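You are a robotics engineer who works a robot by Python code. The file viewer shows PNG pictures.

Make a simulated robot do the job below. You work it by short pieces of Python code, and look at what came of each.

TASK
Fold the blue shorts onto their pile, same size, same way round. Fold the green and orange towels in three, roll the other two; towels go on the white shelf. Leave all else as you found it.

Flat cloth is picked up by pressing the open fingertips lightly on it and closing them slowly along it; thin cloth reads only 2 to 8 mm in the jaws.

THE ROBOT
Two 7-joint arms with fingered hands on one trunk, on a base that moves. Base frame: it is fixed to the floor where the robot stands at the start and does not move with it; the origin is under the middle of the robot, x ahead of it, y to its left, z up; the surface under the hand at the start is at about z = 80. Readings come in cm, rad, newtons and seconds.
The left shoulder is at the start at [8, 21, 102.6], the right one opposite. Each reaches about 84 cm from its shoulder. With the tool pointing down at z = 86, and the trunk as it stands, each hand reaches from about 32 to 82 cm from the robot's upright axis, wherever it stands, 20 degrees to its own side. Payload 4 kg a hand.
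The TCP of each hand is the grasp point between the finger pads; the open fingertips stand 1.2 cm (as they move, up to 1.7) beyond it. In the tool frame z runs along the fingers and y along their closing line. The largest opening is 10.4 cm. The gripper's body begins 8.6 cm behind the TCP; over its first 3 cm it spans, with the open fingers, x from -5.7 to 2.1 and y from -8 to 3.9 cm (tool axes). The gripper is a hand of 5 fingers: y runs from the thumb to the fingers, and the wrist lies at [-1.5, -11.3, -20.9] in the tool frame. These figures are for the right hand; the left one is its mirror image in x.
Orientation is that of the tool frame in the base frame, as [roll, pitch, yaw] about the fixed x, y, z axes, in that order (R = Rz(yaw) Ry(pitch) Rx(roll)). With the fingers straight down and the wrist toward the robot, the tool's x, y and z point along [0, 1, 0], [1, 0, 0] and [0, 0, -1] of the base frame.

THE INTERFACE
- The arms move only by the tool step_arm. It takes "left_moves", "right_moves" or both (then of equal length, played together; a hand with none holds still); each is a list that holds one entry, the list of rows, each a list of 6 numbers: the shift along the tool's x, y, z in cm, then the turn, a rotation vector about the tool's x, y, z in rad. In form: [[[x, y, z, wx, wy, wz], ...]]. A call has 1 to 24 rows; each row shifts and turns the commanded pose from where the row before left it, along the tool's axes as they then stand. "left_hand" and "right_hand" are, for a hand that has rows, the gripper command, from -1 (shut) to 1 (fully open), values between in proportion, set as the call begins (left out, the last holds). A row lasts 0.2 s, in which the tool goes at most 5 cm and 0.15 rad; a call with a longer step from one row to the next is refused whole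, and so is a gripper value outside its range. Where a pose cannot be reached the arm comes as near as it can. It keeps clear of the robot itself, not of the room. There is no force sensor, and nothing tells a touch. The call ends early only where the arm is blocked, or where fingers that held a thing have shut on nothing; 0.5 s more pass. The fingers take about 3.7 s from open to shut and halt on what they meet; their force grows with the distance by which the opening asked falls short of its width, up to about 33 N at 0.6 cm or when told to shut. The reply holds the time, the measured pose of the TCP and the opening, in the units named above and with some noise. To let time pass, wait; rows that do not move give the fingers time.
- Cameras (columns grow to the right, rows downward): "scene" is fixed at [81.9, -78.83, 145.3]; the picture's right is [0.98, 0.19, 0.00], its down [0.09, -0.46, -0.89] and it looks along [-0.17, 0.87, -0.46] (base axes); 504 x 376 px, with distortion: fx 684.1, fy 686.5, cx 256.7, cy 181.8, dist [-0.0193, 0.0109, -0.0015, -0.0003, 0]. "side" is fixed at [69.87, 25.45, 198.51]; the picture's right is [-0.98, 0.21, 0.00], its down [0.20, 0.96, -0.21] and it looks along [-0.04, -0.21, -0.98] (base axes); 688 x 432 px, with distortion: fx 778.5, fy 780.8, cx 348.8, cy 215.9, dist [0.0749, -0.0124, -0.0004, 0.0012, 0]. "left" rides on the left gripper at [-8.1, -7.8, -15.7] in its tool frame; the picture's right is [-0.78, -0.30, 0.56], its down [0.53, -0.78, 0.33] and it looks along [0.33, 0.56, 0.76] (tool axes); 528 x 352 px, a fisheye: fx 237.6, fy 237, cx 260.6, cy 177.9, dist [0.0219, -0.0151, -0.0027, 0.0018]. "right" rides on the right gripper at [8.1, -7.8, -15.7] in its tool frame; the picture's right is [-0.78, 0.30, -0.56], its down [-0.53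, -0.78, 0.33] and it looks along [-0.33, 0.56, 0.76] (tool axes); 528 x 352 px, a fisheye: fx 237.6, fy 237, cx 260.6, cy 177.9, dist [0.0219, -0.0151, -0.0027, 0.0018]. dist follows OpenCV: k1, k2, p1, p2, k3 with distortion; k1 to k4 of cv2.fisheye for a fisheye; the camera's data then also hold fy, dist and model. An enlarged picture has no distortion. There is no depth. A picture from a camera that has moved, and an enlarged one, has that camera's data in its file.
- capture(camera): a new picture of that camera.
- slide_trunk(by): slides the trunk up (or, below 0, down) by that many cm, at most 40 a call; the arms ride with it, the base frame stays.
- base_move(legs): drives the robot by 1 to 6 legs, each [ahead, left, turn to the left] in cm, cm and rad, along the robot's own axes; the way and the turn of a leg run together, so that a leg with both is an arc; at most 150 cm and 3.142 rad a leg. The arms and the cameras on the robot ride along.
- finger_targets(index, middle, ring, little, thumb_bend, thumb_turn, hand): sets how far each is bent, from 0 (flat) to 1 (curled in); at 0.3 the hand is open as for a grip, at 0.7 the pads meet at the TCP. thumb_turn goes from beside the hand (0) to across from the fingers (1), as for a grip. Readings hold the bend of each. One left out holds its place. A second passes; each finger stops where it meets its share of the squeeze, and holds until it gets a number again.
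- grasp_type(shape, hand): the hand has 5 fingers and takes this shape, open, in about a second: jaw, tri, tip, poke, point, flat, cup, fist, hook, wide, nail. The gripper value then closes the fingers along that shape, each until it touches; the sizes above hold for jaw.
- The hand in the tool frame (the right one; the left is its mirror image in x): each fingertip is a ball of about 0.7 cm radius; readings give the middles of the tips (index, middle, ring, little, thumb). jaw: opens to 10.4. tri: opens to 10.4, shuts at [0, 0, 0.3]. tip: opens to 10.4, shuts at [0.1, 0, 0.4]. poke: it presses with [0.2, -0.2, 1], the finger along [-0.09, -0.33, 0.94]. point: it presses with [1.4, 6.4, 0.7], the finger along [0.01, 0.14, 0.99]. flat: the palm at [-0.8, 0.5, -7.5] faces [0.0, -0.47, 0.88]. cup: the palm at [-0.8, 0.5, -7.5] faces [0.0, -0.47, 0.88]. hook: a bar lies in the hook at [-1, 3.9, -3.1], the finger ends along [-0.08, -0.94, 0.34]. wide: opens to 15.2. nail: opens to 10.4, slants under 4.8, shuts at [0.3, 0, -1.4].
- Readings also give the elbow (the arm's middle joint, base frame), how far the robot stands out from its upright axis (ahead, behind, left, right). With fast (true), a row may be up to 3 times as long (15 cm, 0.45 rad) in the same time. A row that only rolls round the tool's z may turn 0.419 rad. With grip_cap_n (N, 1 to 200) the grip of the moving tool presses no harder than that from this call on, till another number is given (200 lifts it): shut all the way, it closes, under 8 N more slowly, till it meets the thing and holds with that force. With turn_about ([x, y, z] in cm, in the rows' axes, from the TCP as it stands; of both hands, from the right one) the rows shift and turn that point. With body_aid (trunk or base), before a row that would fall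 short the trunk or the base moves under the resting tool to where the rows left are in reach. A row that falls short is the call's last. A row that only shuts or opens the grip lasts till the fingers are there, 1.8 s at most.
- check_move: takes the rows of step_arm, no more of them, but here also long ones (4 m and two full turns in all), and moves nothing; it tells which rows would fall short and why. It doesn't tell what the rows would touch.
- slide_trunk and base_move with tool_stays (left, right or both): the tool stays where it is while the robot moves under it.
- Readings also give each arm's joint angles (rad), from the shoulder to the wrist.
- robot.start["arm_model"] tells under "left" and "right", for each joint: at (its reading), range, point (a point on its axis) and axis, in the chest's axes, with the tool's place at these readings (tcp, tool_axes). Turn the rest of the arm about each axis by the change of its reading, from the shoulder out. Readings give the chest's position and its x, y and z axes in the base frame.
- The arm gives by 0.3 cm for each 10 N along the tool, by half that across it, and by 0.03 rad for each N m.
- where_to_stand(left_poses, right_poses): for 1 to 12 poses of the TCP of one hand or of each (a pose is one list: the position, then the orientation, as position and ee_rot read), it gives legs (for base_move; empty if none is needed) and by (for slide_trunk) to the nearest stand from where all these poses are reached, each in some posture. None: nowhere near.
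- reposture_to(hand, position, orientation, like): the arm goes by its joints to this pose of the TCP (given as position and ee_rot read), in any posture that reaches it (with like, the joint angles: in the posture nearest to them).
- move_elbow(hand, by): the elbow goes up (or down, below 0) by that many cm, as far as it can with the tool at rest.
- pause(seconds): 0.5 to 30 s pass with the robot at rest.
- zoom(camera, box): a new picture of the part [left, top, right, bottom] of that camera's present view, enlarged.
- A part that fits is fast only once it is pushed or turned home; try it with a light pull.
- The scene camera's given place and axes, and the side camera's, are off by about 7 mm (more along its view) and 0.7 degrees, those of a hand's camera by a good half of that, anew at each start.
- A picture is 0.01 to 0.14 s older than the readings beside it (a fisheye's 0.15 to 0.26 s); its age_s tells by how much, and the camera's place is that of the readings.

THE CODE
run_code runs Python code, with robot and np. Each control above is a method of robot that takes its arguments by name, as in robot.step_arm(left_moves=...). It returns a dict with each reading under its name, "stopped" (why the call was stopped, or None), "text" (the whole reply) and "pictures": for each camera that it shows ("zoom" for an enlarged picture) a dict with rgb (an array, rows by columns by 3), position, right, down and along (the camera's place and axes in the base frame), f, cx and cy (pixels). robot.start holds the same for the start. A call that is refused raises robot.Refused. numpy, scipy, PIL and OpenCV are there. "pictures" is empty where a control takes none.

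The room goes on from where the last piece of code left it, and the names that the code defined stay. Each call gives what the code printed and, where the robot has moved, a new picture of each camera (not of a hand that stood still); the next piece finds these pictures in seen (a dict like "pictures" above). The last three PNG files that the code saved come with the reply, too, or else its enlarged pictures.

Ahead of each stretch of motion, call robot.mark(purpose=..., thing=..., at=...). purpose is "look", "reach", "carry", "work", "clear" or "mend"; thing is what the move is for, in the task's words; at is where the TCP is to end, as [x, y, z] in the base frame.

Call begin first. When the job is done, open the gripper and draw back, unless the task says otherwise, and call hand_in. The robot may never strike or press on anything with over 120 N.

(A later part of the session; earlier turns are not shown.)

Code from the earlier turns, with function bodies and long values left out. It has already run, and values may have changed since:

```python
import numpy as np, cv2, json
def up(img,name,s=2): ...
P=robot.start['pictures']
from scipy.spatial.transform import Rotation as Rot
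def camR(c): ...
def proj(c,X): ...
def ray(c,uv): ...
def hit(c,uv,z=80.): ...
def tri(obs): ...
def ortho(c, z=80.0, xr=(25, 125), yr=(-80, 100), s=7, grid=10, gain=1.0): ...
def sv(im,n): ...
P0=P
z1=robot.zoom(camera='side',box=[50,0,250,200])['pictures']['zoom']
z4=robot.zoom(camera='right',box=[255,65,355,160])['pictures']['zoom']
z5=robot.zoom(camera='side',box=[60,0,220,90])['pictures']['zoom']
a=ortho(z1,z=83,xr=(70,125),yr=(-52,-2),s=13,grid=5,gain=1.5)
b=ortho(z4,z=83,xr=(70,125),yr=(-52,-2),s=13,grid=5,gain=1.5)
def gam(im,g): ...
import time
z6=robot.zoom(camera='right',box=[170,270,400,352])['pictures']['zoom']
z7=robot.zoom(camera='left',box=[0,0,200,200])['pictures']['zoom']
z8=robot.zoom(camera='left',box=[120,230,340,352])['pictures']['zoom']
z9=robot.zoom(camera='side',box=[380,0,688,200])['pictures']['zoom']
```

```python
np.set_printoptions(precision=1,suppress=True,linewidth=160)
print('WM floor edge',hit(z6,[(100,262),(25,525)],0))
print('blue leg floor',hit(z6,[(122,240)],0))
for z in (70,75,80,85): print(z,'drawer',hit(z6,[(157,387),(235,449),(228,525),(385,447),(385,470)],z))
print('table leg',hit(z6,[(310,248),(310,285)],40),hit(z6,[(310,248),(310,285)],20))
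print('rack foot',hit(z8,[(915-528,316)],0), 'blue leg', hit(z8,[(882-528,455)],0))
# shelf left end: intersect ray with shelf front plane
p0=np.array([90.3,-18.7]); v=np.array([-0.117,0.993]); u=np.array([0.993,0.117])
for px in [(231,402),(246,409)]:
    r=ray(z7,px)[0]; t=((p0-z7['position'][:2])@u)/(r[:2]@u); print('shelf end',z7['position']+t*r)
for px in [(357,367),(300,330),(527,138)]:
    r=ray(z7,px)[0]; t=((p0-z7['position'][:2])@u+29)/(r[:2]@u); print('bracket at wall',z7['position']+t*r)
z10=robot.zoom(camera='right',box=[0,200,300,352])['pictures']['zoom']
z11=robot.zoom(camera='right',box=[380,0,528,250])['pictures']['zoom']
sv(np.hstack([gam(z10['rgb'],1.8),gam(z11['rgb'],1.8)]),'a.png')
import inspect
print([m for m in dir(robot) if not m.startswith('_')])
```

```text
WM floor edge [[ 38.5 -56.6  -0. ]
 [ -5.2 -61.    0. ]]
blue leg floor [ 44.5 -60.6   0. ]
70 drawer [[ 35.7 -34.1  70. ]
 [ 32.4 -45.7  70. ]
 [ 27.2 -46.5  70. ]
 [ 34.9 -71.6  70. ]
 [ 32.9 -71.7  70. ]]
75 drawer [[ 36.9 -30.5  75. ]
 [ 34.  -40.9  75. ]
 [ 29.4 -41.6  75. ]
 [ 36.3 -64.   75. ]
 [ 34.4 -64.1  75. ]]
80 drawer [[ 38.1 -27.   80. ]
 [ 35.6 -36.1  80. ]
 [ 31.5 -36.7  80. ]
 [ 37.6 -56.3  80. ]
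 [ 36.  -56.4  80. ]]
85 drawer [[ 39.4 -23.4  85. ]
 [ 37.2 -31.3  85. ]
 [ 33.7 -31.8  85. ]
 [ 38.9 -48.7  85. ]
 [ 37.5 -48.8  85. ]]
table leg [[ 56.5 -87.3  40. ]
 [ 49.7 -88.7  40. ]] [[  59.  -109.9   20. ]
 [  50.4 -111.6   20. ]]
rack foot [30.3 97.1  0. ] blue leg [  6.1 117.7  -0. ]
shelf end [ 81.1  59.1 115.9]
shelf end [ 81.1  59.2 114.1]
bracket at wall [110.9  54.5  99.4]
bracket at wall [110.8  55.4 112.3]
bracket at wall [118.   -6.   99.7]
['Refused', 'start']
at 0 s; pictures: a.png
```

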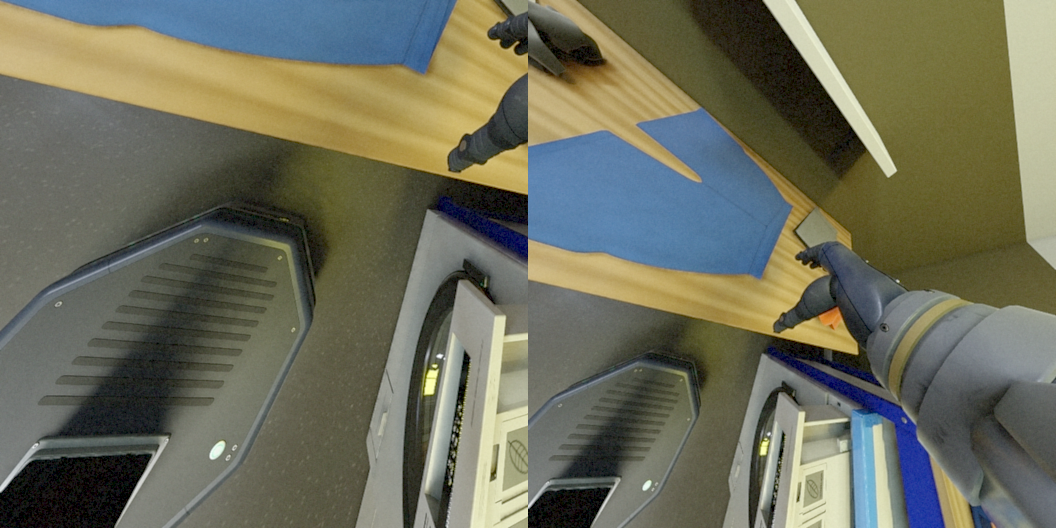

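```python
TH=np.radians(6.72); TU=np.array([np.cos(TH),np.sin(TH),0]); TV=np.array([-np.sin(TH),np.cos(TH),0]); RT=Rot.from_euler('z',TH).as_matrix()
def B(U,V,z): return RT@np.array([U,V,z],float)      # table frame -> base frame
def T(p): return np.asarray(p,float)@RT               # base frame -> table frame
AM=robot.start['arm_model']
def fk(h,q):
    m=AM[h]; R=np.eye(3); t=np.zeros(3); pts=[];ax=[]
    for i in range(7):
        a=np.array(m['axis'][i]);a=a/np.linalg.norm(a); p=np.array(m['point'][i])
        pts.append(R@p+t); ax.append(R@a)
        Ri=Rot.from_rotvec(a*(q[i]-m['at'][i])).as_matrix()
        t=R@(p-Ri@p)+t; R=R@Ri
    return R@np.array(m['tcp'])+t, R@np.array(m['tool_axes']).T, np.array(pts), np.array(ax)
R0=np.array([[0,1,0],[1,0,0],[0,0,-1.]]).T
def ori(yaw=0,pitch=0,roll=0):
    # table-frame yaw (deg, + left), pitch (+ fingers point ahead), roll (+ fingers point to the left)
    return RT@Rot.from_euler('z',yaw,degrees=True).as_matrix()@Rot.from_euler('x',roll,degrees=True).as_matrix()@Rot.from_euler('y',-pitch,degrees=True).as_matrix()@R0
def eul(R): return [float(a) for a in Rot.from_matrix(R).as_euler('xyz')]
S=dict(robot.start)
def meas(h): return np.array(S[h+'_position'],float),Rot.from_euler('xyz',S[h+'_ee_rot']).as_matrix()
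def ik(h,p,R,chest,q0,it=80):
    cp,cR=chest; p=cR.T@(p-cp); R=cR.T@R; q=np.array(q0,float); rg=np.array(AM[h]['range'])
    for _ in range(it):
        t,Rr,pts,ax=fk(h,q); e=np.r_[p-t,20*Rot.from_matrix(R@Rr.T).as_rotvec()]
        if np.linalg.norm(e)<0.02: break
        J=np.vstack([np.cross(ax,t-pts).T,20*ax.T]); dq=J.T@np.linalg.solve(J@J.T+4*np.eye(6),e)
        q=np.clip(q+dq*min(1,0.3/np.abs(dq).max()),rg[:,0]+.02,rg[:,1]-.02)
    t,Rr,pts,ax=fk(h,q)
    return q,np.linalg.norm(e),pts@cR.T+cp
def chest_at(U,V,yaw,z): return B(U,V,z)+0, Rot.from_euler('z',np.radians(yaw)+TH).as_matrix()
r=robot.check_move(right_moves=[[[0,5,10,0,0,0],[0,30,8,0,0,0]]])
print(r['text']); print(r.keys())
np.set_printoptions(precision=2,suppress=True,linewidth=160)
ql=np.array(S['left_joint angles'])
print(fk('left',ql)[0],fk('right',ql)[0],fk('right',ql)[1])
def orthoT(c,z=80.,ur=(40,120),vr=(-70,90),s=8,grid=10,gain=1.0):
    c2=dict(c)
    for k in ('position','right','down','along'): c2[k]=T(c[k])
    return ortho(c2,z,ur,vr,s,grid,gain)
sv(np.vstack([orthoT(P[k],80.4,(42,120),(-30,50),s=9,grid=5,gain=1.3) for k in ('side','left')]),'a.png')
sv(np.vstack([orthoT(P[k],80.4,(42,120),(-30,50),s=9,grid=5,gain=1.3) for k in ('scene','right')]),'b.png')
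```

```text
right hand would fall short: row 2 (row 2: joint 4 at its end (1 is at the shoulder); short by 11.7 cm and 0.0 rad; no clear posture reaches the last pose from here; it does with the base 20.0 cm ahead and 0.0 to the left; with body_aid the robot looks for a place from which the rows are in reach)
right fingertips at the last pose, as now bent (base frame): [[95.5, -9.1, 82.1], [95.6, -10.8, 82.0], [95.6, -12.5, 82.4], [95.4, -14.0, 84.3], [83.8, -9.7, 82.2]]
dict_keys(['stopped', 'text', 'right hand would fall short', 'right fingertips at the last pose, as now bent (base frame)', 'pictures'])
[45.48 30.49 -1.97] [ 45.5  -30.8   -2.07] [[ 0.  1.  0.]
 [ 1. -0. -0.]
 [-0.  0. -1.]]
at 0 s; pictures: scene, side, a.png, b.png
```

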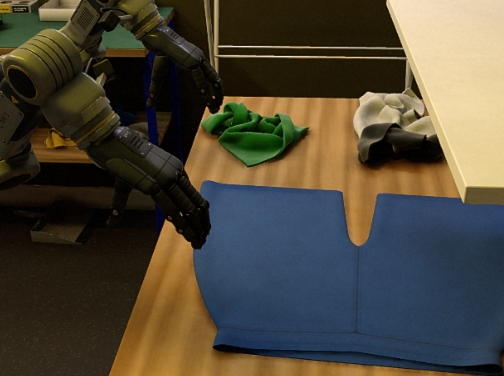

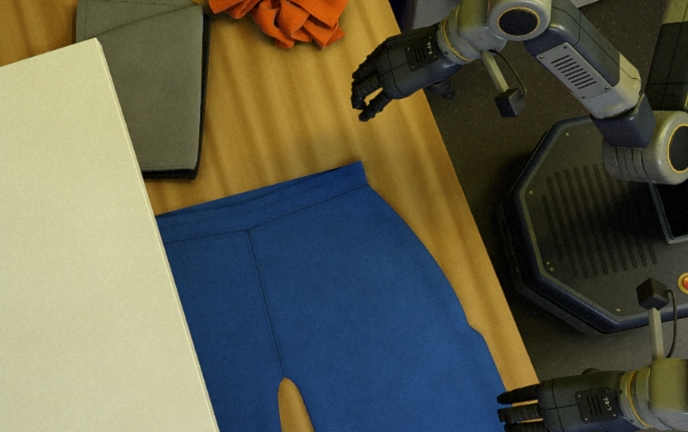

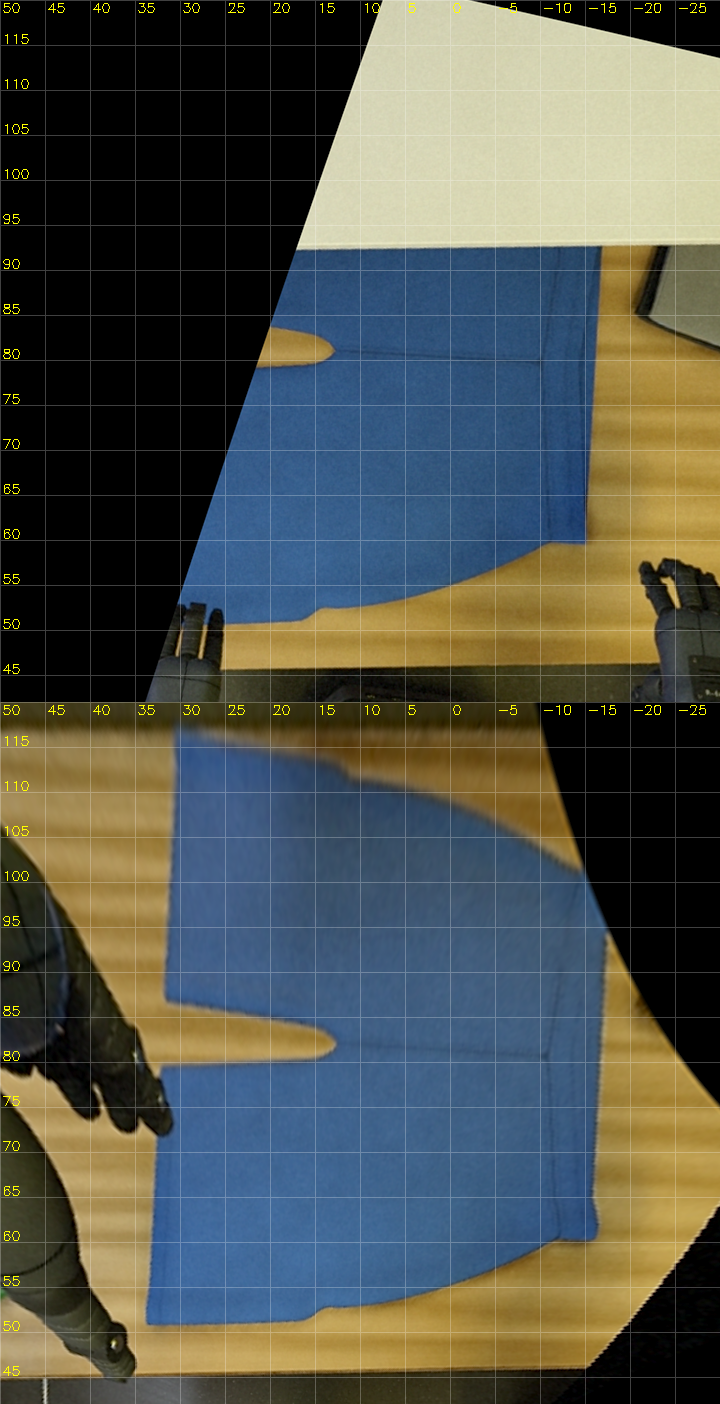

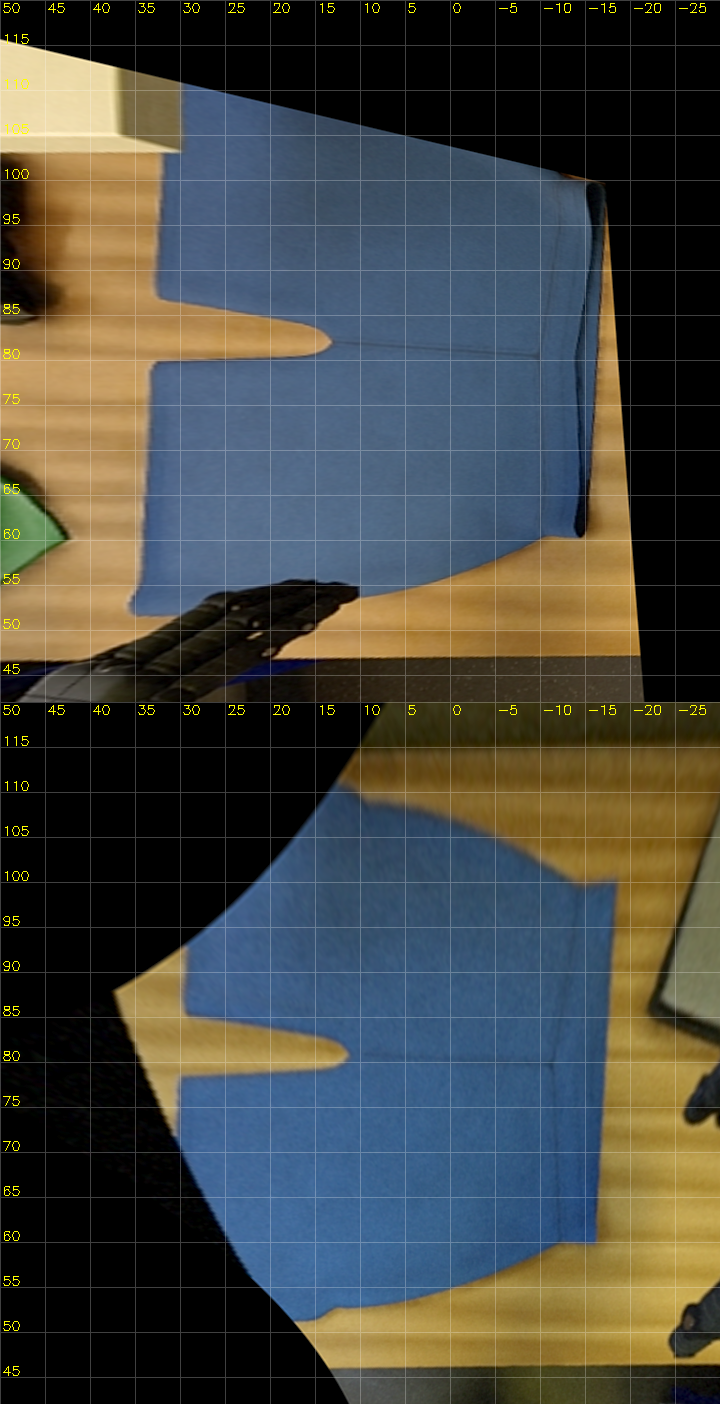

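```python
RG=np.array(AM['left']['range'])
def best_ik(h,p,R,chest,n=10,seed=None,rs=np.random.RandomState(0)):
    out=[]
    seeds=[ql,[0.6,1.0,-0.5,1.5,0.8,-1.0,0.3],[0.3,0.6,-0.2,1.6,0.3,-1.,0.1],[1.5,1.2,-1.2,2.2,1.2,-1.,0.5],[1.0,1.5,-1.5,1.5,1.5,-0.8,0.0],[0.3,1.3,-1.2,0.6,1.2,-1.0,0.0]]
    for s in seeds[:n]:
        q,e,pts=ik(h,p,R,chest,s)
        out.append((e>0.1,-np.minimum(q-RG[:,0],RG[:,1]-q).min(),e,q,pts))
    out.sort(key=lambda a:(a[0],a[2] if a[0] else a[1])); return out[0]
def show(h,U,V,z,R,ch):
    f,m,e,q,pts=best_ik(h,B(U,V,z),R,ch); print(h,(U,V,z),'err %.1f margin %.2f'%(e,-m),q,'elbow',T(pts[3]).round(0))
for bu,tz in ((17,116),(20,116)):
    ch=chest_at(bu,6,0,tz); print(bu,tz)
    show('left',53,29,81,ori(),ch); show('left',50,29,108,ori(),ch); show('left',50,29,108,ori(0,-15),ch);show('left',46,29,100,ori(0,0),ch); show('left',94,27,82,ori(),ch)
    show('right',62,-12,81,ori(),ch); show('right',54,-12,97,ori(),ch); show('right',82,-13,82,ori(0,-20),ch)
```

```text
17 116
left (53, 29, 81) err 0.0 margin 0.32 [ 1.21 -0.38 -0.8   2.25  0.03 -1.4  -0.52] elbow [19. 16. 89.]
left (50, 29, 108) err 0.0 margin 0.21 [ 1.63  1.94 -0.91  2.36  1.79 -1.32  0.94] elbow [ 22.  55. 126.]
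left (50, 29, 108) err 0.0 margin 0.31 [ 1.31  1.81 -0.96  2.15  1.8  -1.7   0.94] elbow [ 31.  56. 122.]
left (46, 29, 100) err 2.1 margin 0.02 [ 1.33  1.08 -0.9   2.55  1.24 -1.99  0.86] elbow [ 29.  52. 101.]
left (94, 27, 82) err 0.0 margin 0.15 [ 0.12  1.34 -1.54  0.18  1.44 -0.71  0.1 ] elbow [ 54.  32. 109.]
right (62, -12, 81) err 0.0 margin 0.58 [ 0.28  0.09 -0.36  1.98 -0.02 -1.42  0.08] elbow [ 25. -16.  86.]
right (54, -12, 97) err 0.0 margin 0.17 [ 1.04  1.24 -1.32  2.4   0.89 -1.75  1.11] elbow [ 37. -40. 106.]
right (82, -13, 82) err 0.0 margin 0.69 [ 0.35  1.42 -1.72  0.72  1.46 -1.09  0.42] elbow [ 52. -27. 112.]
20 116
left (53, 29, 81) err 0.0 margin 0.24 [ 1.18 -0.52 -0.67  2.32  0.07 -1.38 -0.66] elbow [20. 12. 91.]
left (50, 29, 108) err 0.0 margin 0.14 [ 1.38  1.6  -0.67  2.43  1.71 -1.82  1.03] elbow [ 32.  57. 115.]
left (50, 29, 108) err 0.0 margin 0.29 [ 1.39  1.81 -0.88  2.23  1.89 -1.71  0.97] elbow [ 32.  56. 122.]
left (46, 29, 100) err 4.4 margin 0.02 [ 1.45  1.1  -0.8   2.55  1.43 -1.99  0.88] elbow [ 29.  53. 101.]
left (94, 27, 82) err 0.0 margin 0.53 [ 0.11  1.06 -0.29  0.57  0.22 -0.97  0.05] elbow [ 53.  30. 100.]
right (62, -12, 81) err 0.0 margin 0.49 [ 1.02 -0.05 -1.06  2.08 -0.06 -1.41  0.02] elbow [ 25. -14.  86.]
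right (54, -12, 97) err 0.0 margin 0.06 [ 1.07  1.22 -1.31  2.5   0.91 -1.81  1.16] elbow [ 40. -41. 105.]
right (82, -13, 82) err 0.0 margin 0.79 [ 0.46  1.3  -1.48  0.93  1.16 -1.22  0.5 ] elbow [ 53. -30. 108.]
at 0 s; pictures: none, as the robot has not moved
```

```python
from scipy.interpolate import PchipInterpolator, CubicSpline
from scipy.spatial.transform import Slerp
CMD={}
def upd(r,reset=()):
    for k,v in r.items():
        if k not in('pictures',): S[k]=v
    for h in reset: CMD[h]=meas(h)
    if r.get('stopped'): print('STOPPED:',r['stopped'])
    return r
def status():
    x,y,hd=S['robot x, y, heading']; b=T([x,y,0])
    print('t=%.1f base U,V=%.1f,%.1f yaw %.1f chest z %.1f'%(S['clock'],b[0],b[1],np.degrees(hd-TH),S['chest position'][2]))
    for h in('left','right'):
        p,R=meas(h); print(h,'T',T(p).round(2),'cmd-err',T(p-CMD[h][0]).round(2),'rot err %.3f'%np.linalg.norm(Rot.from_matrix(R@CMD[h][1].T).as_rotvec()),'open',S[h+'_opening'],'q',np.round(S[h+'_joint angles'],2),'elbow',T(S[h+'_elbow']).round(0))
def base_to(U,V,yaw=0,**kw):
    x,y,hd=S['robot x, y, heading']; d=B(U,V,0)[:2]-[x,y]; dt=np.radians(yaw)+TH-hd; a=hd+dt/2
    k=np.sinc(dt/2/np.pi); leg=[float((np.cos(a)*d[0]+np.sin(a)*d[1])/k),float((-np.sin(a)*d[0]+np.cos(a)*d[1])/k),float(dt)]
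    return upd(robot.base_move(legs=[leg],**kw),('left','right'))
def trunk_to(z,**kw): return upd(robot.slide_trunk(by=float(z-S['chest position'][2]),**kw),('left','right'))
def mark(p,thing,at): robot.mark(purpose=p,thing=thing,at=[float(a) for a in B(*at)])
def plan(W,v=3.5,w=0.12,nmin=1,ease=True,start=None):
    # W: {hand:[(U,V,z,R),...]} same number of waypoints; returns poses per row
    hs=list(W); K=len(W[hs[0]]); Ps={};Rs={}
    for h in hs:
        st=(start or CMD)[h]
        Ps[h]=np.array([st[0]]+[B(*a[:3]) for a in W[h]]); rr=[st[1]]
        for a in W[h]: rr.append(a[3] if len(a)>3 and a[3] is not None else rr[-1])
        Rs[h]=Rot.from_matrix(np.array(rr))
    seg=np.full(K,1e-3)
    for h in hs:
        seg=np.maximum(seg,np.linalg.norm(np.diff(Ps[h],axis=0),axis=1)/v); seg=np.maximum(seg,(Rs[h][1:]*Rs[h][:-1].inv()).magnitude()/w)
    t=np.r_[0,np.cumsum(seg)]; n=max(nmin,int(np.ceil(t[-1]+(1.5 if ease else 0))))
    while True:
        wt=np.ones(n)
        if ease and n>=4: wt[0]=wt[-1]=0.45; wt[1]=wt[-2]=0.85
        tt=np.minimum(np.cumsum(wt)/wt.sum()*t[-1],t[-1]); out={}; ok=True
        for h in hs:
            pp=PchipInterpolator(t,Ps[h])(tt); rr=Slerp(t,Rs[h])(tt).as_matrix(); out[h]=list(zip(pp,rr))
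            rows=np.array(torows((start or CMD)[h],out[h]))
            if np.linalg.norm(rows[:,:3],axis=1).max()>4.9 or np.linalg.norm(rows[:,3:],axis=1).max()>0.147: ok=False
        if ok: return out
        n+=1
def torows(st,poses):
    p,R=st; rows=[]
    for p2,R2 in poses:
        rows.append([float(a) for a in np.r_[R.T@(p2-p),Rot.from_matrix(R.T@R2).as_rotvec()]]); p,R=p2,R2
    return rows
LAST={}
def play(out,lg=None,rg=None,**kw):
    hs=list(out); n=len(out[hs[0]]); nc=int(np.ceil(n/24)); per=int(np.ceil(n/nc))
    for i in range(0,n,per):
        a=dict(kw)
        for h in hs: a[h+'_moves']=[torows(CMD[h],out[h][i:i+per])]
        if lg is not None and 'left' in hs: a['left_hand']=float(lg)
        if rg is not None and 'right' in hs: a['right_hand']=float(rg)
        r=upd(robot.step_arm(**a)); LAST['r']=r
        for h in hs: CMD[h]=out[h][min(i+per,n)-1]
        short=any(np.linalg.norm(meas(h)[0]-CMD[h][0])>2.0 for h in hs)
        if r['stopped'] or short:
            print('SHORT/STOP', r['text'][:600])
            for h in hs: CMD[h]=meas(h)
            return False
    return True
def go(L=None,R=None,lg=None,rg=None,v=3.5,w=0.12,nmin=1,ease=True,**kw):
    W={}
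    if L: W['left']=L
    if R: W['right']=R
    return play(plan(W,v,w,nmin,ease),lg,rg,**kw)
def chk(L=None,R=None,v=3.5,w=0.12):
    W={}
    if L: W['left']=L
    if R: W['right']=R
    out=plan(W,v,w); a={}
    for h in out:
        ps=out[h]; idx=np.unique(np.linspace(0,len(ps)-1,min(24,len(ps))).round().astype(int)); a[h+'_moves']=[torows(CMD[h],[ps[i] for i in idx])]
    print(len(ps),'rows;',' | '.join(l for l in robot.check_move(**a)['text'].split('\n') if 'fingertips' not in l))
def G(op): return op/10.4*2-1
upd(dict(robot.start),('left','right'))
mark('reach','blue shorts',(62,-12,95))
t0=time.time()
trunk_to(115); base_to(13,6,0); status(); print(time.time()-t0)
ch=(np.array(S['chest position']),np.array(S['chest axes']).T)
q,e,pts=ik('right',B(62,-12,96),ori(),ch,[0.9,1.2,-1.2,1.9,1.2,-1.5,0.6]); print(q,e,T(pts[3]))
try:
    r=upd(robot.reposture_to(hand='right',position=B(62,-12,96).tolist(),orientation=eul(ori()),like=q.tolist()),('right',)); print(r['text'])
except robot.Refused as ex: print('refused',ex)
status(); print(time.time()-t0)
```

```text
t=4.0 base U,V=12.5,5.7 yaw -0.2 chest z 115.2
left T [ 58.98  36.66 112.72] cmd-err [0. 0. 0.] rot err 0.000 open 10.36 q [ 1.2   1.65 -0.88  1.8   1.44 -1.69  0.56] elbow [ 30.  56. 116.]
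right T [ 67.57  -3.8  112.76] cmd-err [0. 0. 0.] rot err 0.000 open 10.36 q [-0.89  1.58  0.86  1.51 -1.17 -1.72 -0.45] elbow [ 39.   9. 114.]
3.027604818344116
[ 0.88  1.28 -1.3   1.96  0.86 -1.55  0.92] 0.0012963772190319137 [ 37.38 -38.22 106.1 ]
clock: 8.4
left_position: [54.27, 43.25, 112.75]
left_ee_rot: [-3.138, -0.004, 1.684]
left_opening: 10.36
left_shape: jaw
left_bend: [0.3, 0.3, 0.3, 0.3, 0.3, 0.97]
left_fingertips: [[-0.54, 5.77, 0.29], [1.08, 5.83, 0.39], [2.75, 6.01, 0.05], [4.39, 5.71, -1.87], [0.03, -5.95, 0.14]]
left_joint angles: [1.206, 1.651, -0.883, 1.801, 1.438, -1.688, 0.559]
left_elbow: [23.6, 58.8, 116.3]
right_position: [63.04, -4.61, 95.99]
right_ee_rot: [3.138, -0.002, 1.689]
right_opening: 10.36
right_shape: jaw
right_bend: [0.3, 0.3, 0.3, 0.3, 0.3, 0.97]
right_fingertips: [[0.59, 5.79, 0.27], [-1.14, 5.88, 0.35], [-2.79, 5.92, -0.01], [-4.33, 5.7, -1.91], [0.06, -5.92, 0.19]]
right_joint angles: [0.869, 1.243, -1.267, 1.972, 0.833, -1.576, 0.894]
right_elbow: [41.4, -33.2, 105.0]
trunk travel left (down, up): [-52.8, 31.2]
robot x, y, heading: [11.75, 7.08, 0.113]
stands out: [57.0, 27.0, 57.0, 51.0]
chest position: [12.26, 7.63, 115.21]
chest axes: [[0.9938, 0.1114, -0.0024], [-0.1114, 0.9938, -0.0004], [0.0023, 0.0006, 1.0]]
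t=8.4 base U,V=12.5,5.7 yaw -0.2 chest z 115.2
left T [ 58.96  36.6  112.75] cmd-err [-0.02 -0.06  0.03] rot err 0.000 open 10.36 q [ 1.21  1.65 -0.88  1.8   1.44 -1.69  0.56] elbow [ 30.  56. 116.]
right T [ 62.07 -11.96  95.99] cmd-err [0. 0. 0.] rot err 0.000 open 10.36 q [ 0.87  1.24 -1.27  1.97  0.83 -1.58  0.89] elbow [ 37. -38. 105.]
6.61926531791687
at 8 s; pictures: scene, right, left, side
```

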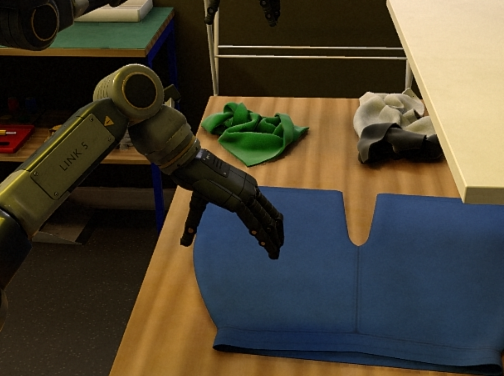

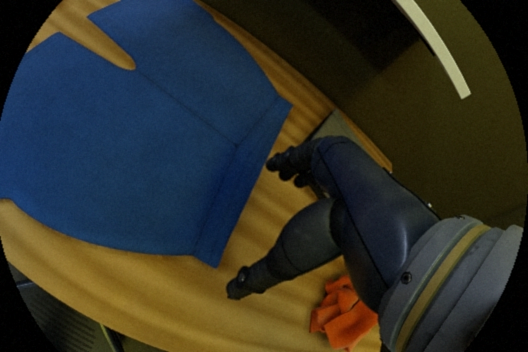

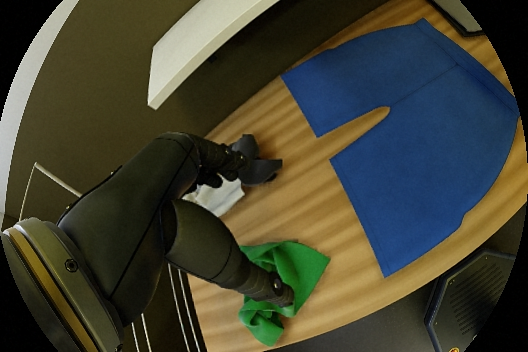

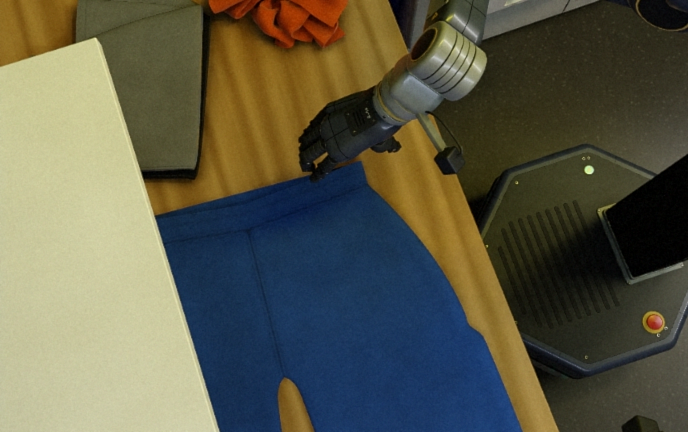

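```python
P1=dict(seen)
def crop(c,box,s,g=1.3,step=10):
    l,t,r,b=box; im=cv2.resize(gam(c['rgb'][t:b,l:r],g),None,fx=s,fy=s,interpolation=cv2.INTER_CUBIC); return im
def patches(lst,r=12,s=8,g=1.5,ncol=7):
    ims=[]
    for name,c,uv in lst:
        M=np.array([[s,0,r*s-uv[0]*s],[0,s,r*s-uv[1]*s]],float)
        im=cv2.warpAffine(gam(c['rgb'],g),M,(2*r*s,2*r*s),flags=cv2.INTER_CUBIC)
        cv2.drawMarker(im,(r*s,r*s),(255,0,0),cv2.MARKER_CROSS,14,1); cv2.putText(im,name,(3,14),0,0.5,(255,255,255),1); im[-1]=255; im[:,-1]=255; ims.append(im)
    while len(ims)%ncol: ims.append(np.zeros_like(ims[0]))
    return np.vstack([np.hstack(ims[i:i+ncol]) for i in range(0,len(ims),ncol)])
V={'sc':P0['scene'],'sd':P0['side'],'l0':P0['left'],'r0':P0['right'],'l1':P1['left'],'r1':P1['right']}
OB={'W1':{'sc':(213,347),'sd':(360.5,161),'l0':(459,54),'r0':(200.5,206),'r1':(217,268)},
'W2':{'r0':(262,73),'r1':(292,102),'l1':(423,17)},
'C':{'sc':(358.5,245.5),'sd':(285,377),'l0':(295,84),'r0':(122.5,51),'r1':(135,68),'l1':(389,107)},
'H1':{'sc':(202,181),'l0':(287,263),'l1':(385,277)},
'H2':{'sc':(342,191),'r0':(53,28),'r1':(57,31),'l1':(330,160)},
'H3':{'sc':(378,193.5),'l0':(229,127),'r0':(76,14),'r1':(86,16),'l1':(317,137)},
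'H4':{'l0':(207,77),'l1':(280,76)},
'J':{'sc':(356.5,332),'sd':(249.5,230),'r0':(213,108),'r1':(238,146),'l0':(373,27),'l1':(457,66)},
'SC':{'sc':(466.5,186),'sd':(96,38),'r0':(412,43),'r1':(470,95)},
'N':{'sd':(468,324),'l0':(381,181),'l1':(465,213),'r0':(24,163)},
'G':{'sc':(248,166),'l1':(331,258)},
'TL':{'sc':(209,97),'l0':(141,363)},
}
del OB['TL']
lst=[(p+' '+k,V[k],uv) for p,o in OB.items() for k,uv in o.items()]
sv(patches(lst),'a.png')
```

```text
at 8 s; pictures: a.png
```

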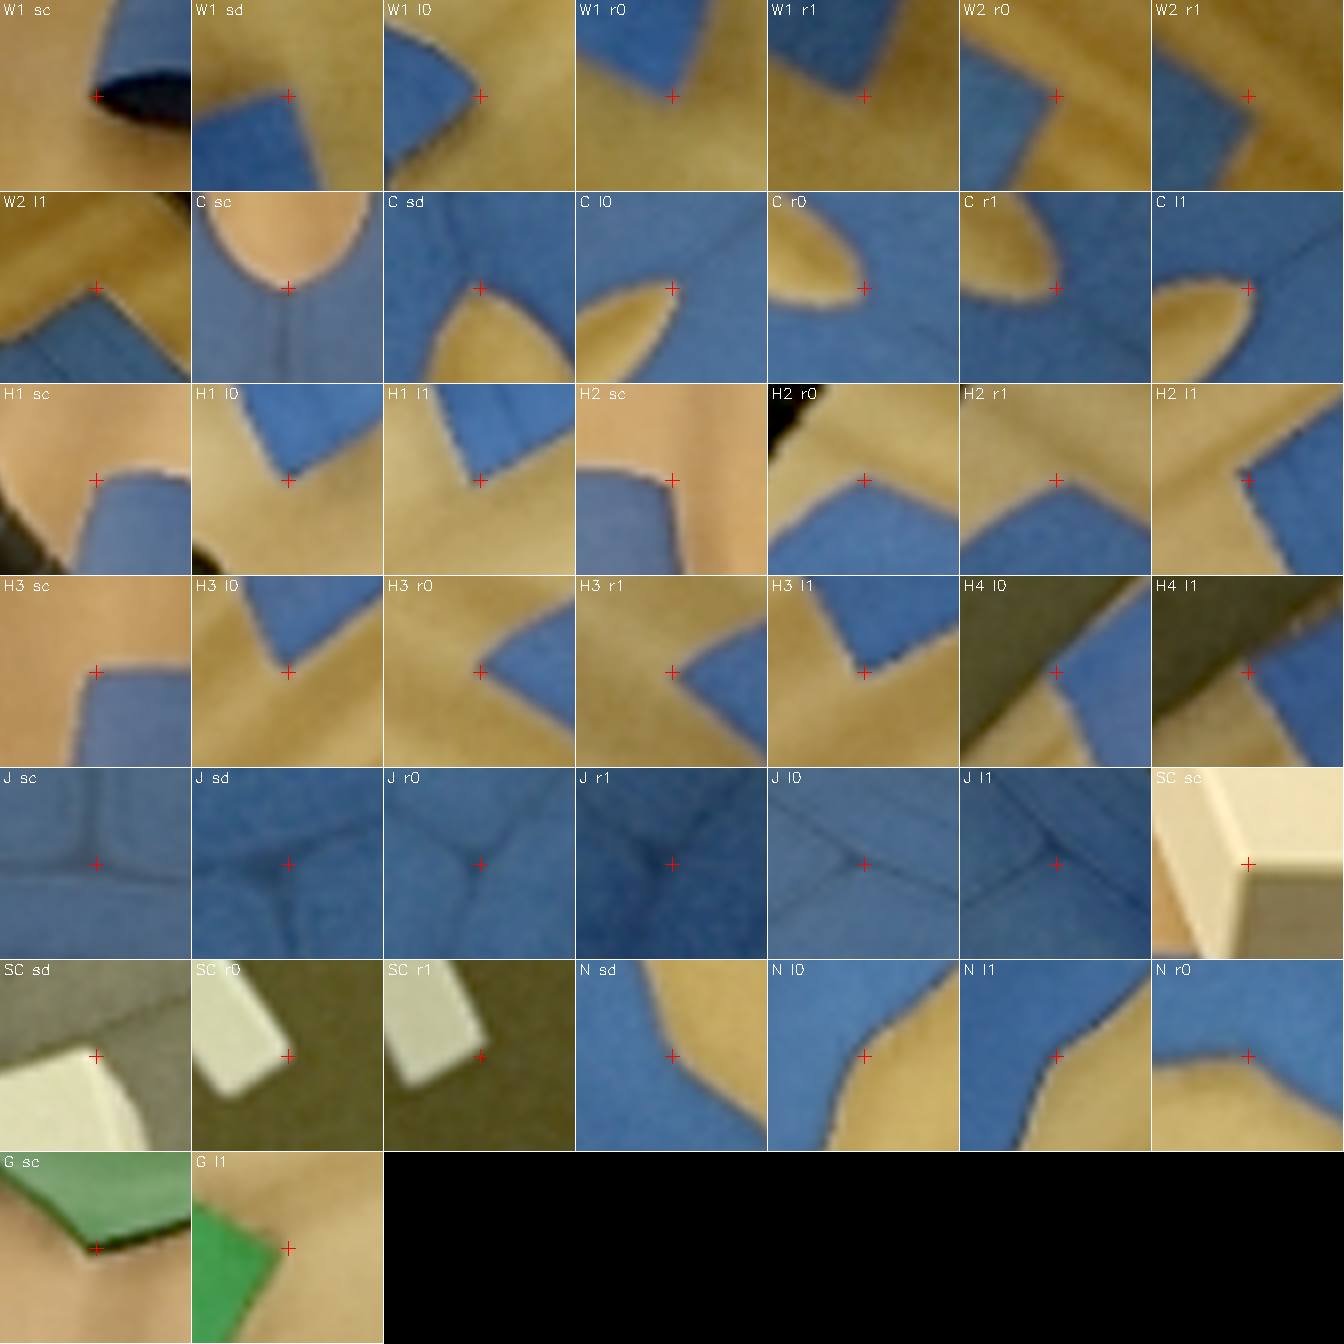

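```python
from scipy.optimize import least_squares
adj={('W1','sd'):(0.3,-1),('W1','r0'):(0.5,0.7),('W1','r1'):(-0.7,0.3),('W2','r1'):(1,2.3),('W2','r0'):(0.3,0),('W2','l1'):(0.2,0),('C','sd'):(-0.5,0),('C','l0'):(0.5,-0.5),('C','r0'):(-0.5,0.7),('C','r1'):(-0.4,0.6),('C','l1'):(0.3,-0.4),
('H1','l1'):(-0.5,1),('H1','l0'):(0,0.3),('H1','sc'):(0,-0.3),('H2','r1'):(1.5,-0.3),('H2','r0'):(0,-0.3),('H2','l1'):(-1.7,-1),('H3','sc'):(-0.8,-0.5),('H3','l0'):(0,-0.3),('H3','r0'):(-0.6,-0.3),('H3','r1'):(0.2,0.3),('H3','l1'):(-0.3,0.7),('H4','l0'):(-1,0.3),('H4','l1'):(0,-0.7),
('J','sc'):(-1,0.7),('J','sd'):(-1.3,0.8),('J','r0'):(-0.3,0),('J','r1'):(-2.2,-0.5),('J','l0'):(-0.8,-0.3),('J','l1'):(-0.8,-1.3),('SC','sc'):(-0.3,0.5),('SC','sd'):(-0.7,-1),('SC','r0'):(0.4,0),('SC','r1'):(1,-1.5),('N','sd'):(0,0),('N','l0'):(-1,-0.7),('N','l1'):(-0.3,-0.3),('G','sc'):(-0.5,0.7),('G','l1'):(-0.5,0.3)}
OBS=[]
for p,o in OB.items():
    for k,uv in o.items(): OBS.append((p,{'sc':'scene','sd':'side','l':'left','r':'right'}[k if k in('sc','sd') else k[0]],V[k],np.array(uv,float)+adj.get((p,k),(0,0))))
CAMS=['scene','side','left','right']; COR={k:np.zeros(6) for k in CAMS}
def fix(c,name,cor=None):
    x=COR[name] if cor is None else cor; R=camR(c); c2=dict(c); c2['position']=c['position']+R.T@x[:3]
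    R2=Rot.from_rotvec(x[3:]).as_matrix()@R; c2['right'],c2['down'],c2['along']=R2; return c2
KNOWN=[]  # (cam name, cam, uv, X, sigma px)
def bundle(zpri={}):
    names=sorted({o[0] for o in OBS}); X0=np.array([tri([(o[2],o[3]) for o in OBS if o[0]==n])[0] for n in names])
    def res(x):
        r=[];cs={k:x[6*i:6*i+6] for i,k in enumerate(CAMS)};X=x[24:].reshape(-1,3)
        for n,k,c,uv in OBS: r+=list((proj(fix(c,k,cs[k]),X[names.index(n)])-uv)/0.8)
        for k,c,uv,Xk,sg in KNOWN: r+=list((proj(fix(c,k,cs[k]),Xk)-uv)/sg)
        for k in CAMS:
            f=1 if k in('scene','side') else 0.55
            r+=list(cs[k][:3]/(np.array([.5,.5,.8])*f))+list(cs[k][3:]/(np.radians(0.5)*f))
        for n,(z,s) in zpri.items(): r.append((X[names.index(n),2]-z)/s)
        return np.array(r)
    s=least_squares(res,np.r_[np.zeros(24),X0.ravel()],loss='soft_l1')
    for i,k in enumerate(CAMS): COR[k]=s.x[6*i:6*i+6]; print(k,COR[k][:3],np.degrees(COR[k][3:]))
    print('rms',np.sqrt(np.mean(s.fun[:2*len(OBS)]**2))*0.8)
    X=s.x[24:].reshape(-1,3)
    for n,x in zip(names,X): print(n,T(x))
bundle()
```

```text
scene [ 0.32 -0.25 -0.8 ] [ 0.33  0.63 -0.06]
side [ 0.2  -0.36  0.02] [-0.04  0.21 -0.2 ]
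left [0.23 0.04 0.39] [ 0.01 -0.34 -0.18]
right [-0.08 -0.11 -0.5 ] [-0.12  0.66 -0.22]
rms 0.2759645951838953
C [81.21 12.4  80.34]
G [59.05 41.18 80.29]
H1 [50.52 33.07 80.89]
H2 [78.83 31.56 80.44]
H3 [85.73 30.99 80.45]
H4 [113.15  29.5   81.26]
J [ 79.83 -10.46  80.22]
N [52.64 13.74 80.39]
SC [ 87.33 -29.73 114.84]
W1 [ 59.68 -15.51  80.55]
W2 [ 98.18 -17.28  81.8 ]
at 8 s; pictures: none, as the robot has not moved
```

```python
def cam(k,src=None): return fix((src or seen)[k],k)
def cap(k): 
    r=robot.capture(camera=k); return fix(list(r['pictures'].values())[0],k)
def zm(k,box): return fix(robot.zoom(camera=k,box=[int(b) for b in box])['pictures']['zoom'],k)
def tips(h):
    p,R=meas(h); return T(p+np.array(S[h+'_fingertips'])@R.T)
mark('reach','blue shorts',(52.6,27.5,81.3))
Lw=[(54,29,92,ori(-3)),(52.6,27.5,83,ori(-3))]; Rw=[(61.5,-10,87,ori(0)),(61.2,-9.5,83,ori(0))]
chk(Lw,Rw)
go(Lw,Rw,lg=G(6.2),rg=G(6.2)); status(); print(S['left_fingertips'],S['right_fingertips']); print(tips('left'),tips('right'))
```

```text
11 rows; every row is in reach
t=11.7 base U,V=12.5,5.7 yaw -0.2 chest z 115.3
left T [52.58 27.46 83.06] cmd-err [-0.02 -0.04  0.06] rot err 0.004 open 6.3 q [ 1.44  1.   -1.89  2.21  0.47 -1.23  0.84] elbow [ 23.  53. 100.]
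right T [61.11 -9.61 83.03] cmd-err [-0.09 -0.11  0.03] rot err 0.006 open 6.3 q [ 0.93  0.98 -1.62  1.91  0.47 -1.34  0.98] elbow [ 34. -36.  99.]
[[-0.58, 3.8, 0.47], [1.13, 3.92, 0.4], [2.69, 3.87, -0.05], [4.13, 3.96, -1.24], [-0.01, -3.88, 0.37]] [[0.66, 3.82, 0.35], [-1.09, 3.83, 0.44], [-2.73, 3.9, 0.04], [-4.2, 3.99, -1.22], [0.04, -3.9, 0.3]]
[[56.35 26.67 82.58]
 [56.56 28.38 82.65]
 [56.59 29.94 83.1 ]
 [56.76 31.37 84.29]
 [48.71 27.65 82.7 ]] [[ 64.92  -8.94  82.66]
 [ 64.93 -10.69  82.57]
 [ 65.01 -12.33  82.97]
 [ 65.11 -13.8   84.23]
 [ 57.2   -9.57  82.75]]
at 12 s; pictures: scene, right, left, side
```

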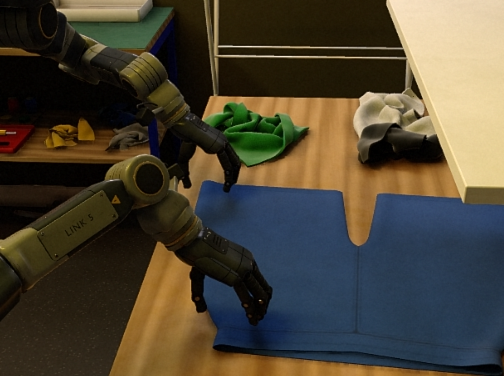

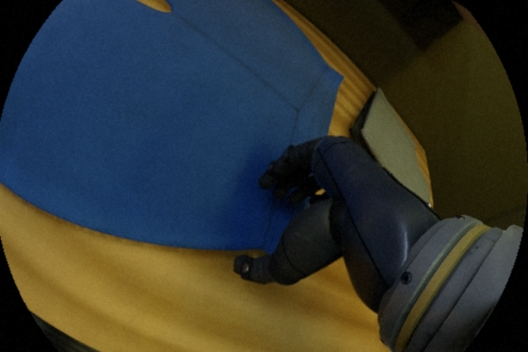

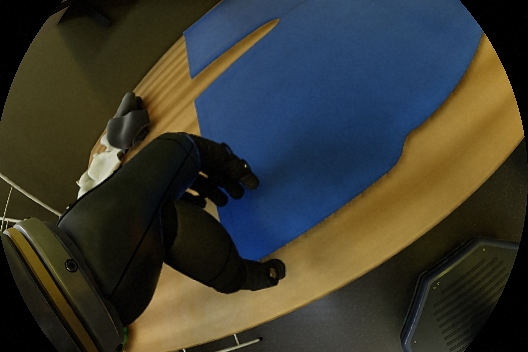

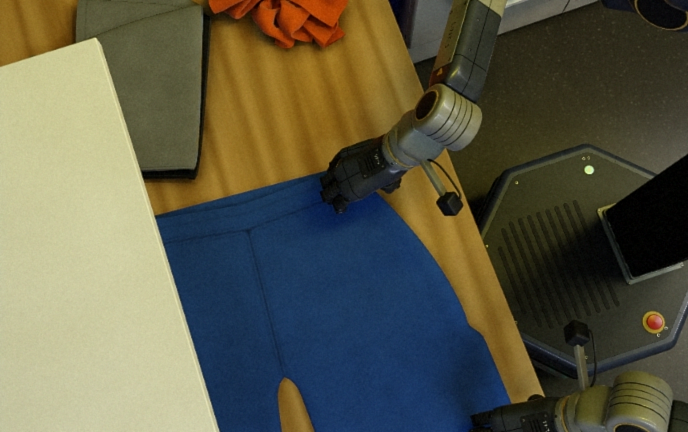

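```python
go([(52.6,27.5,80.9)],[(61.2,-9.5,80.9)],v=1,nmin=3); status(); print(tips('left'),tips('right')); print(S['left_bend'],S['right_bend'])
```

```text
t=12.9 base U,V=12.5,5.7 yaw -0.2 chest z 115.3
left T [52.55 27.4  81.2 ] cmd-err [-0.05 -0.1   0.3 ] rot err 0.004 open 6.33 q [ 1.47  0.97 -1.97  2.18  0.4  -1.17  0.85] elbow [22. 52. 99.]
right T [61.13 -9.58 81.28] cmd-err [-0.07 -0.08  0.38] rot err 0.006 open 6.24 q [ 0.95  0.94 -1.67  1.89  0.41 -1.29  0.98] elbow [ 33. -36.  98.]
[[56.31 26.61 80.74]
 [56.52 28.27 80.84]
 [56.56 29.88 81.26]
 [56.72 31.31 82.45]
 [48.67 27.6  80.82]] [[ 64.95  -8.91  80.95]
 [ 64.96 -10.66  80.86]
 [ 65.03 -12.3   81.26]
 [ 65.12 -13.77  82.52]
 [ 57.23  -9.55  80.96]]
[0.46, 0.46, 0.46, 0.46, 0.46, 0.99] [0.46, 0.47, 0.46, 0.46, 0.46, 0.99]
at 13 s; pictures: scene, right, left, side
```

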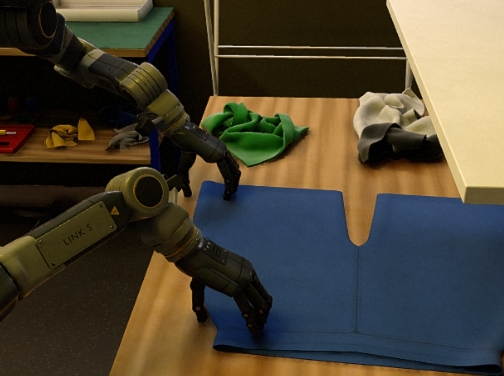

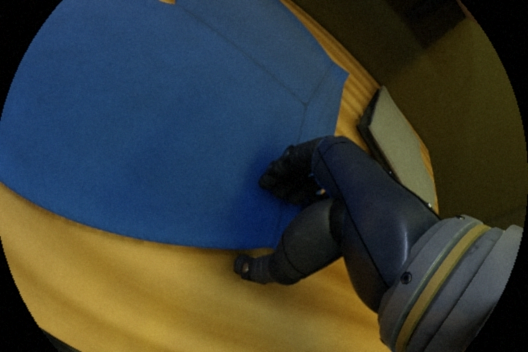

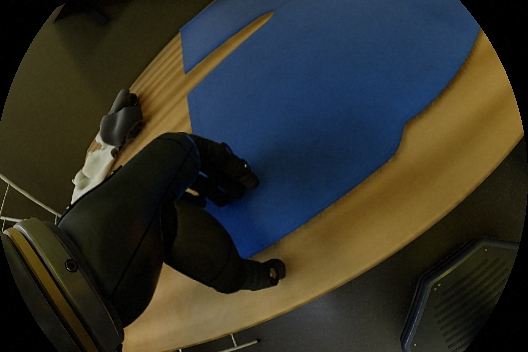

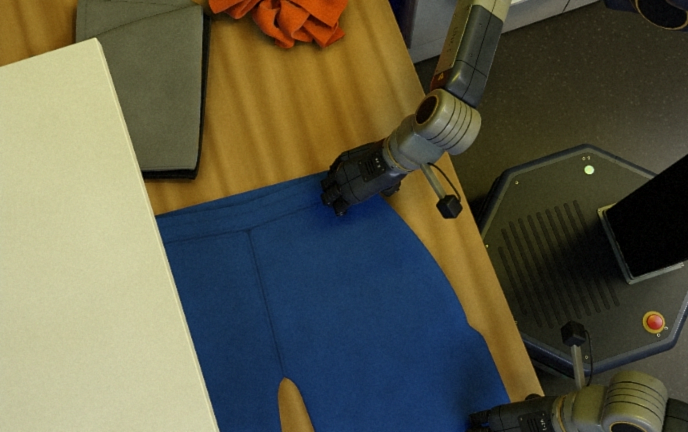

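```python
def grip(lg=None,rg=None,n=4,**kw):
    a=dict(kw)
    if lg is not None: a['left_moves']=[[[0.]*6]*n]; a['left_hand']=float(lg)
    if rg is not None: a['right_moves']=[[[0.]*6]*n]; a['right_hand']=float(rg)
    LAST['r']=upd(robot.step_arm(**a))
grip(-1,-1,5); status(); print(S['left_fingertips'],S['right_fingertips']); print(LAST['r']['text'][:300])
a=zm('left',[170,130,350,310]); b=zm('right',[180,130,360,310]); sv(np.hstack([gam(a['rgb'],1.8),gam(b['rgb'],1.8)]),'a.png')
```

```text
t=16.8 base U,V=12.5,5.7 yaw -0.2 chest z 115.3
left T [52.56 27.22 81.36] cmd-err [-0.04 -0.28  0.46] rot err 0.007 open 0.0 q [ 1.46  0.97 -1.96  2.18  0.4  -1.18  0.84] elbow [22. 52. 99.]
right T [61.16 -9.58 81.43] cmd-err [-0.04 -0.08  0.53] rot err 0.004 open 0.0 q [ 0.94  0.94 -1.66  1.88  0.42 -1.3   0.98] elbow [ 33. -36.  98.]
[[-0.66, 0.6, 0.51], [1.16, 0.65, 0.31], [2.8, -0.04, -0.03], [4.36, 0.19, -1.28], [0.08, -0.63, 0.31]] [[0.6, 0.68, 0.4], [-0.84, 0.66, 0.34], [-2.83, -0.06, -0.02], [-4.31, 0.16, -1.16], [0.08, -0.9, 0.43]]
clock: 16.8
left_position: [49.01, 33.18, 81.36]
left_ee_rot: [3.138, 0.004, 1.632]
left_opening: 0.0
left_shape: jaw
left_bend: [0.67, 0.7, 0.72, 0.72, 0.7, 1.0]
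left_fingertips: [[-0.66, 0.6, 0.51], [1.16, 0.65, 0.31], [2.8, -0.04, -0.03], [4.36, 0.19, -1.28], [0.08, -0.63, 0.31]]
left_joint angle
at 18 s; pictures: scene, right, left, side, a.png
```

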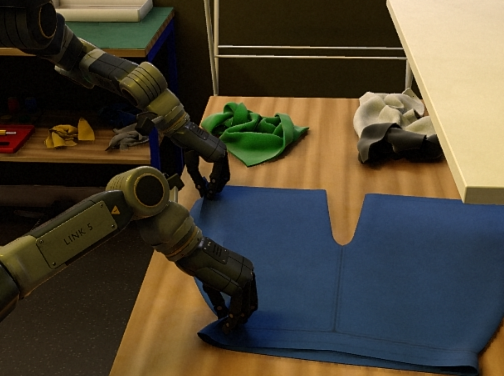

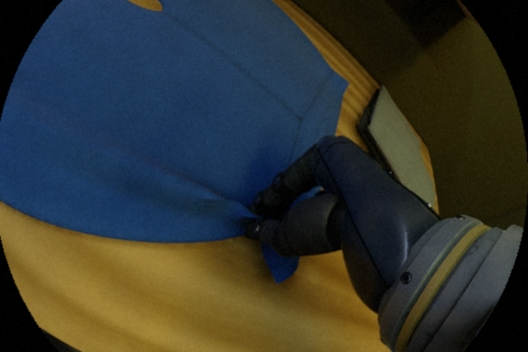

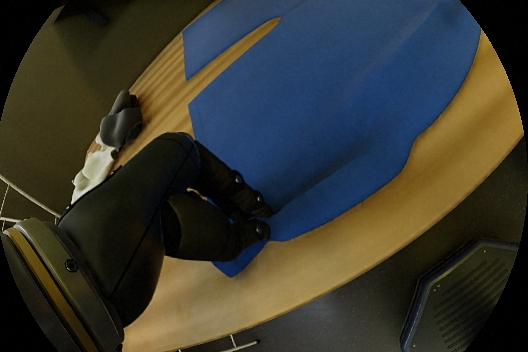

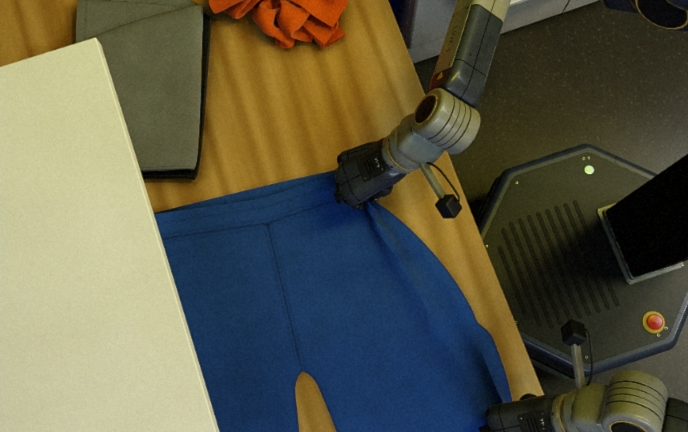

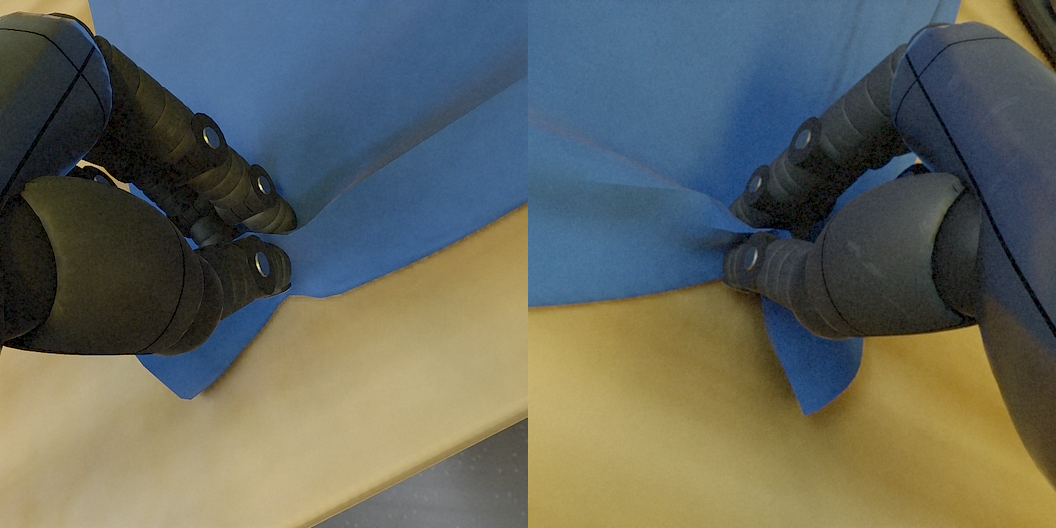

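```python
mark('work','blue shorts',(46,27,106))
Lw=[(51,27.3,88,ori(-3)),(46,26.8,104,ori(-3,-5))]; Rw=[(59.5,-9.3,86,ori(0)),(53,-9,95,ori(0,-5))]
chk(Lw,Rw)
go(Lw,Rw,v=2.2); status()
def tv(keys=('side','scene'),z=80.3,ur=(42,120),vr=(-35,50),s=8,name='a.png',src=None,gain=1.3):
    ims=[orthoT(cam(k,src) if isinstance(k,str) else k,z,ur,vr,s=s,grid=5,gain=gain) for k in keys]
    if len(ims)==4: sv(np.vstack([np.hstack(ims[:2]),np.hstack(ims[2:])]),name)
    else: sv(np.hstack(ims),name)
```

```text
9 rows; every row is in reach
t=21.3 base U,V=12.5,5.7 yaw -0.2 chest z 115.2
left T [ 45.95  26.7  104.1 ] cmd-err [-0.05 -0.1   0.1 ] rot err 0.003 open 0.0 q [ 1.26  1.65 -0.94  2.37  1.58 -1.68  1.06] elbow [ 29.  56. 116.]
right T [52.95 -9.07 95.1 ] cmd-err [-0.05 -0.07  0.1 ] rot err 0.009 open 0.0 q [ 0.85  1.24 -1.3   2.22  0.91 -1.78  1.13] elbow [ 38. -37. 105.]
at 21 s; pictures: scene, right, left, side
```

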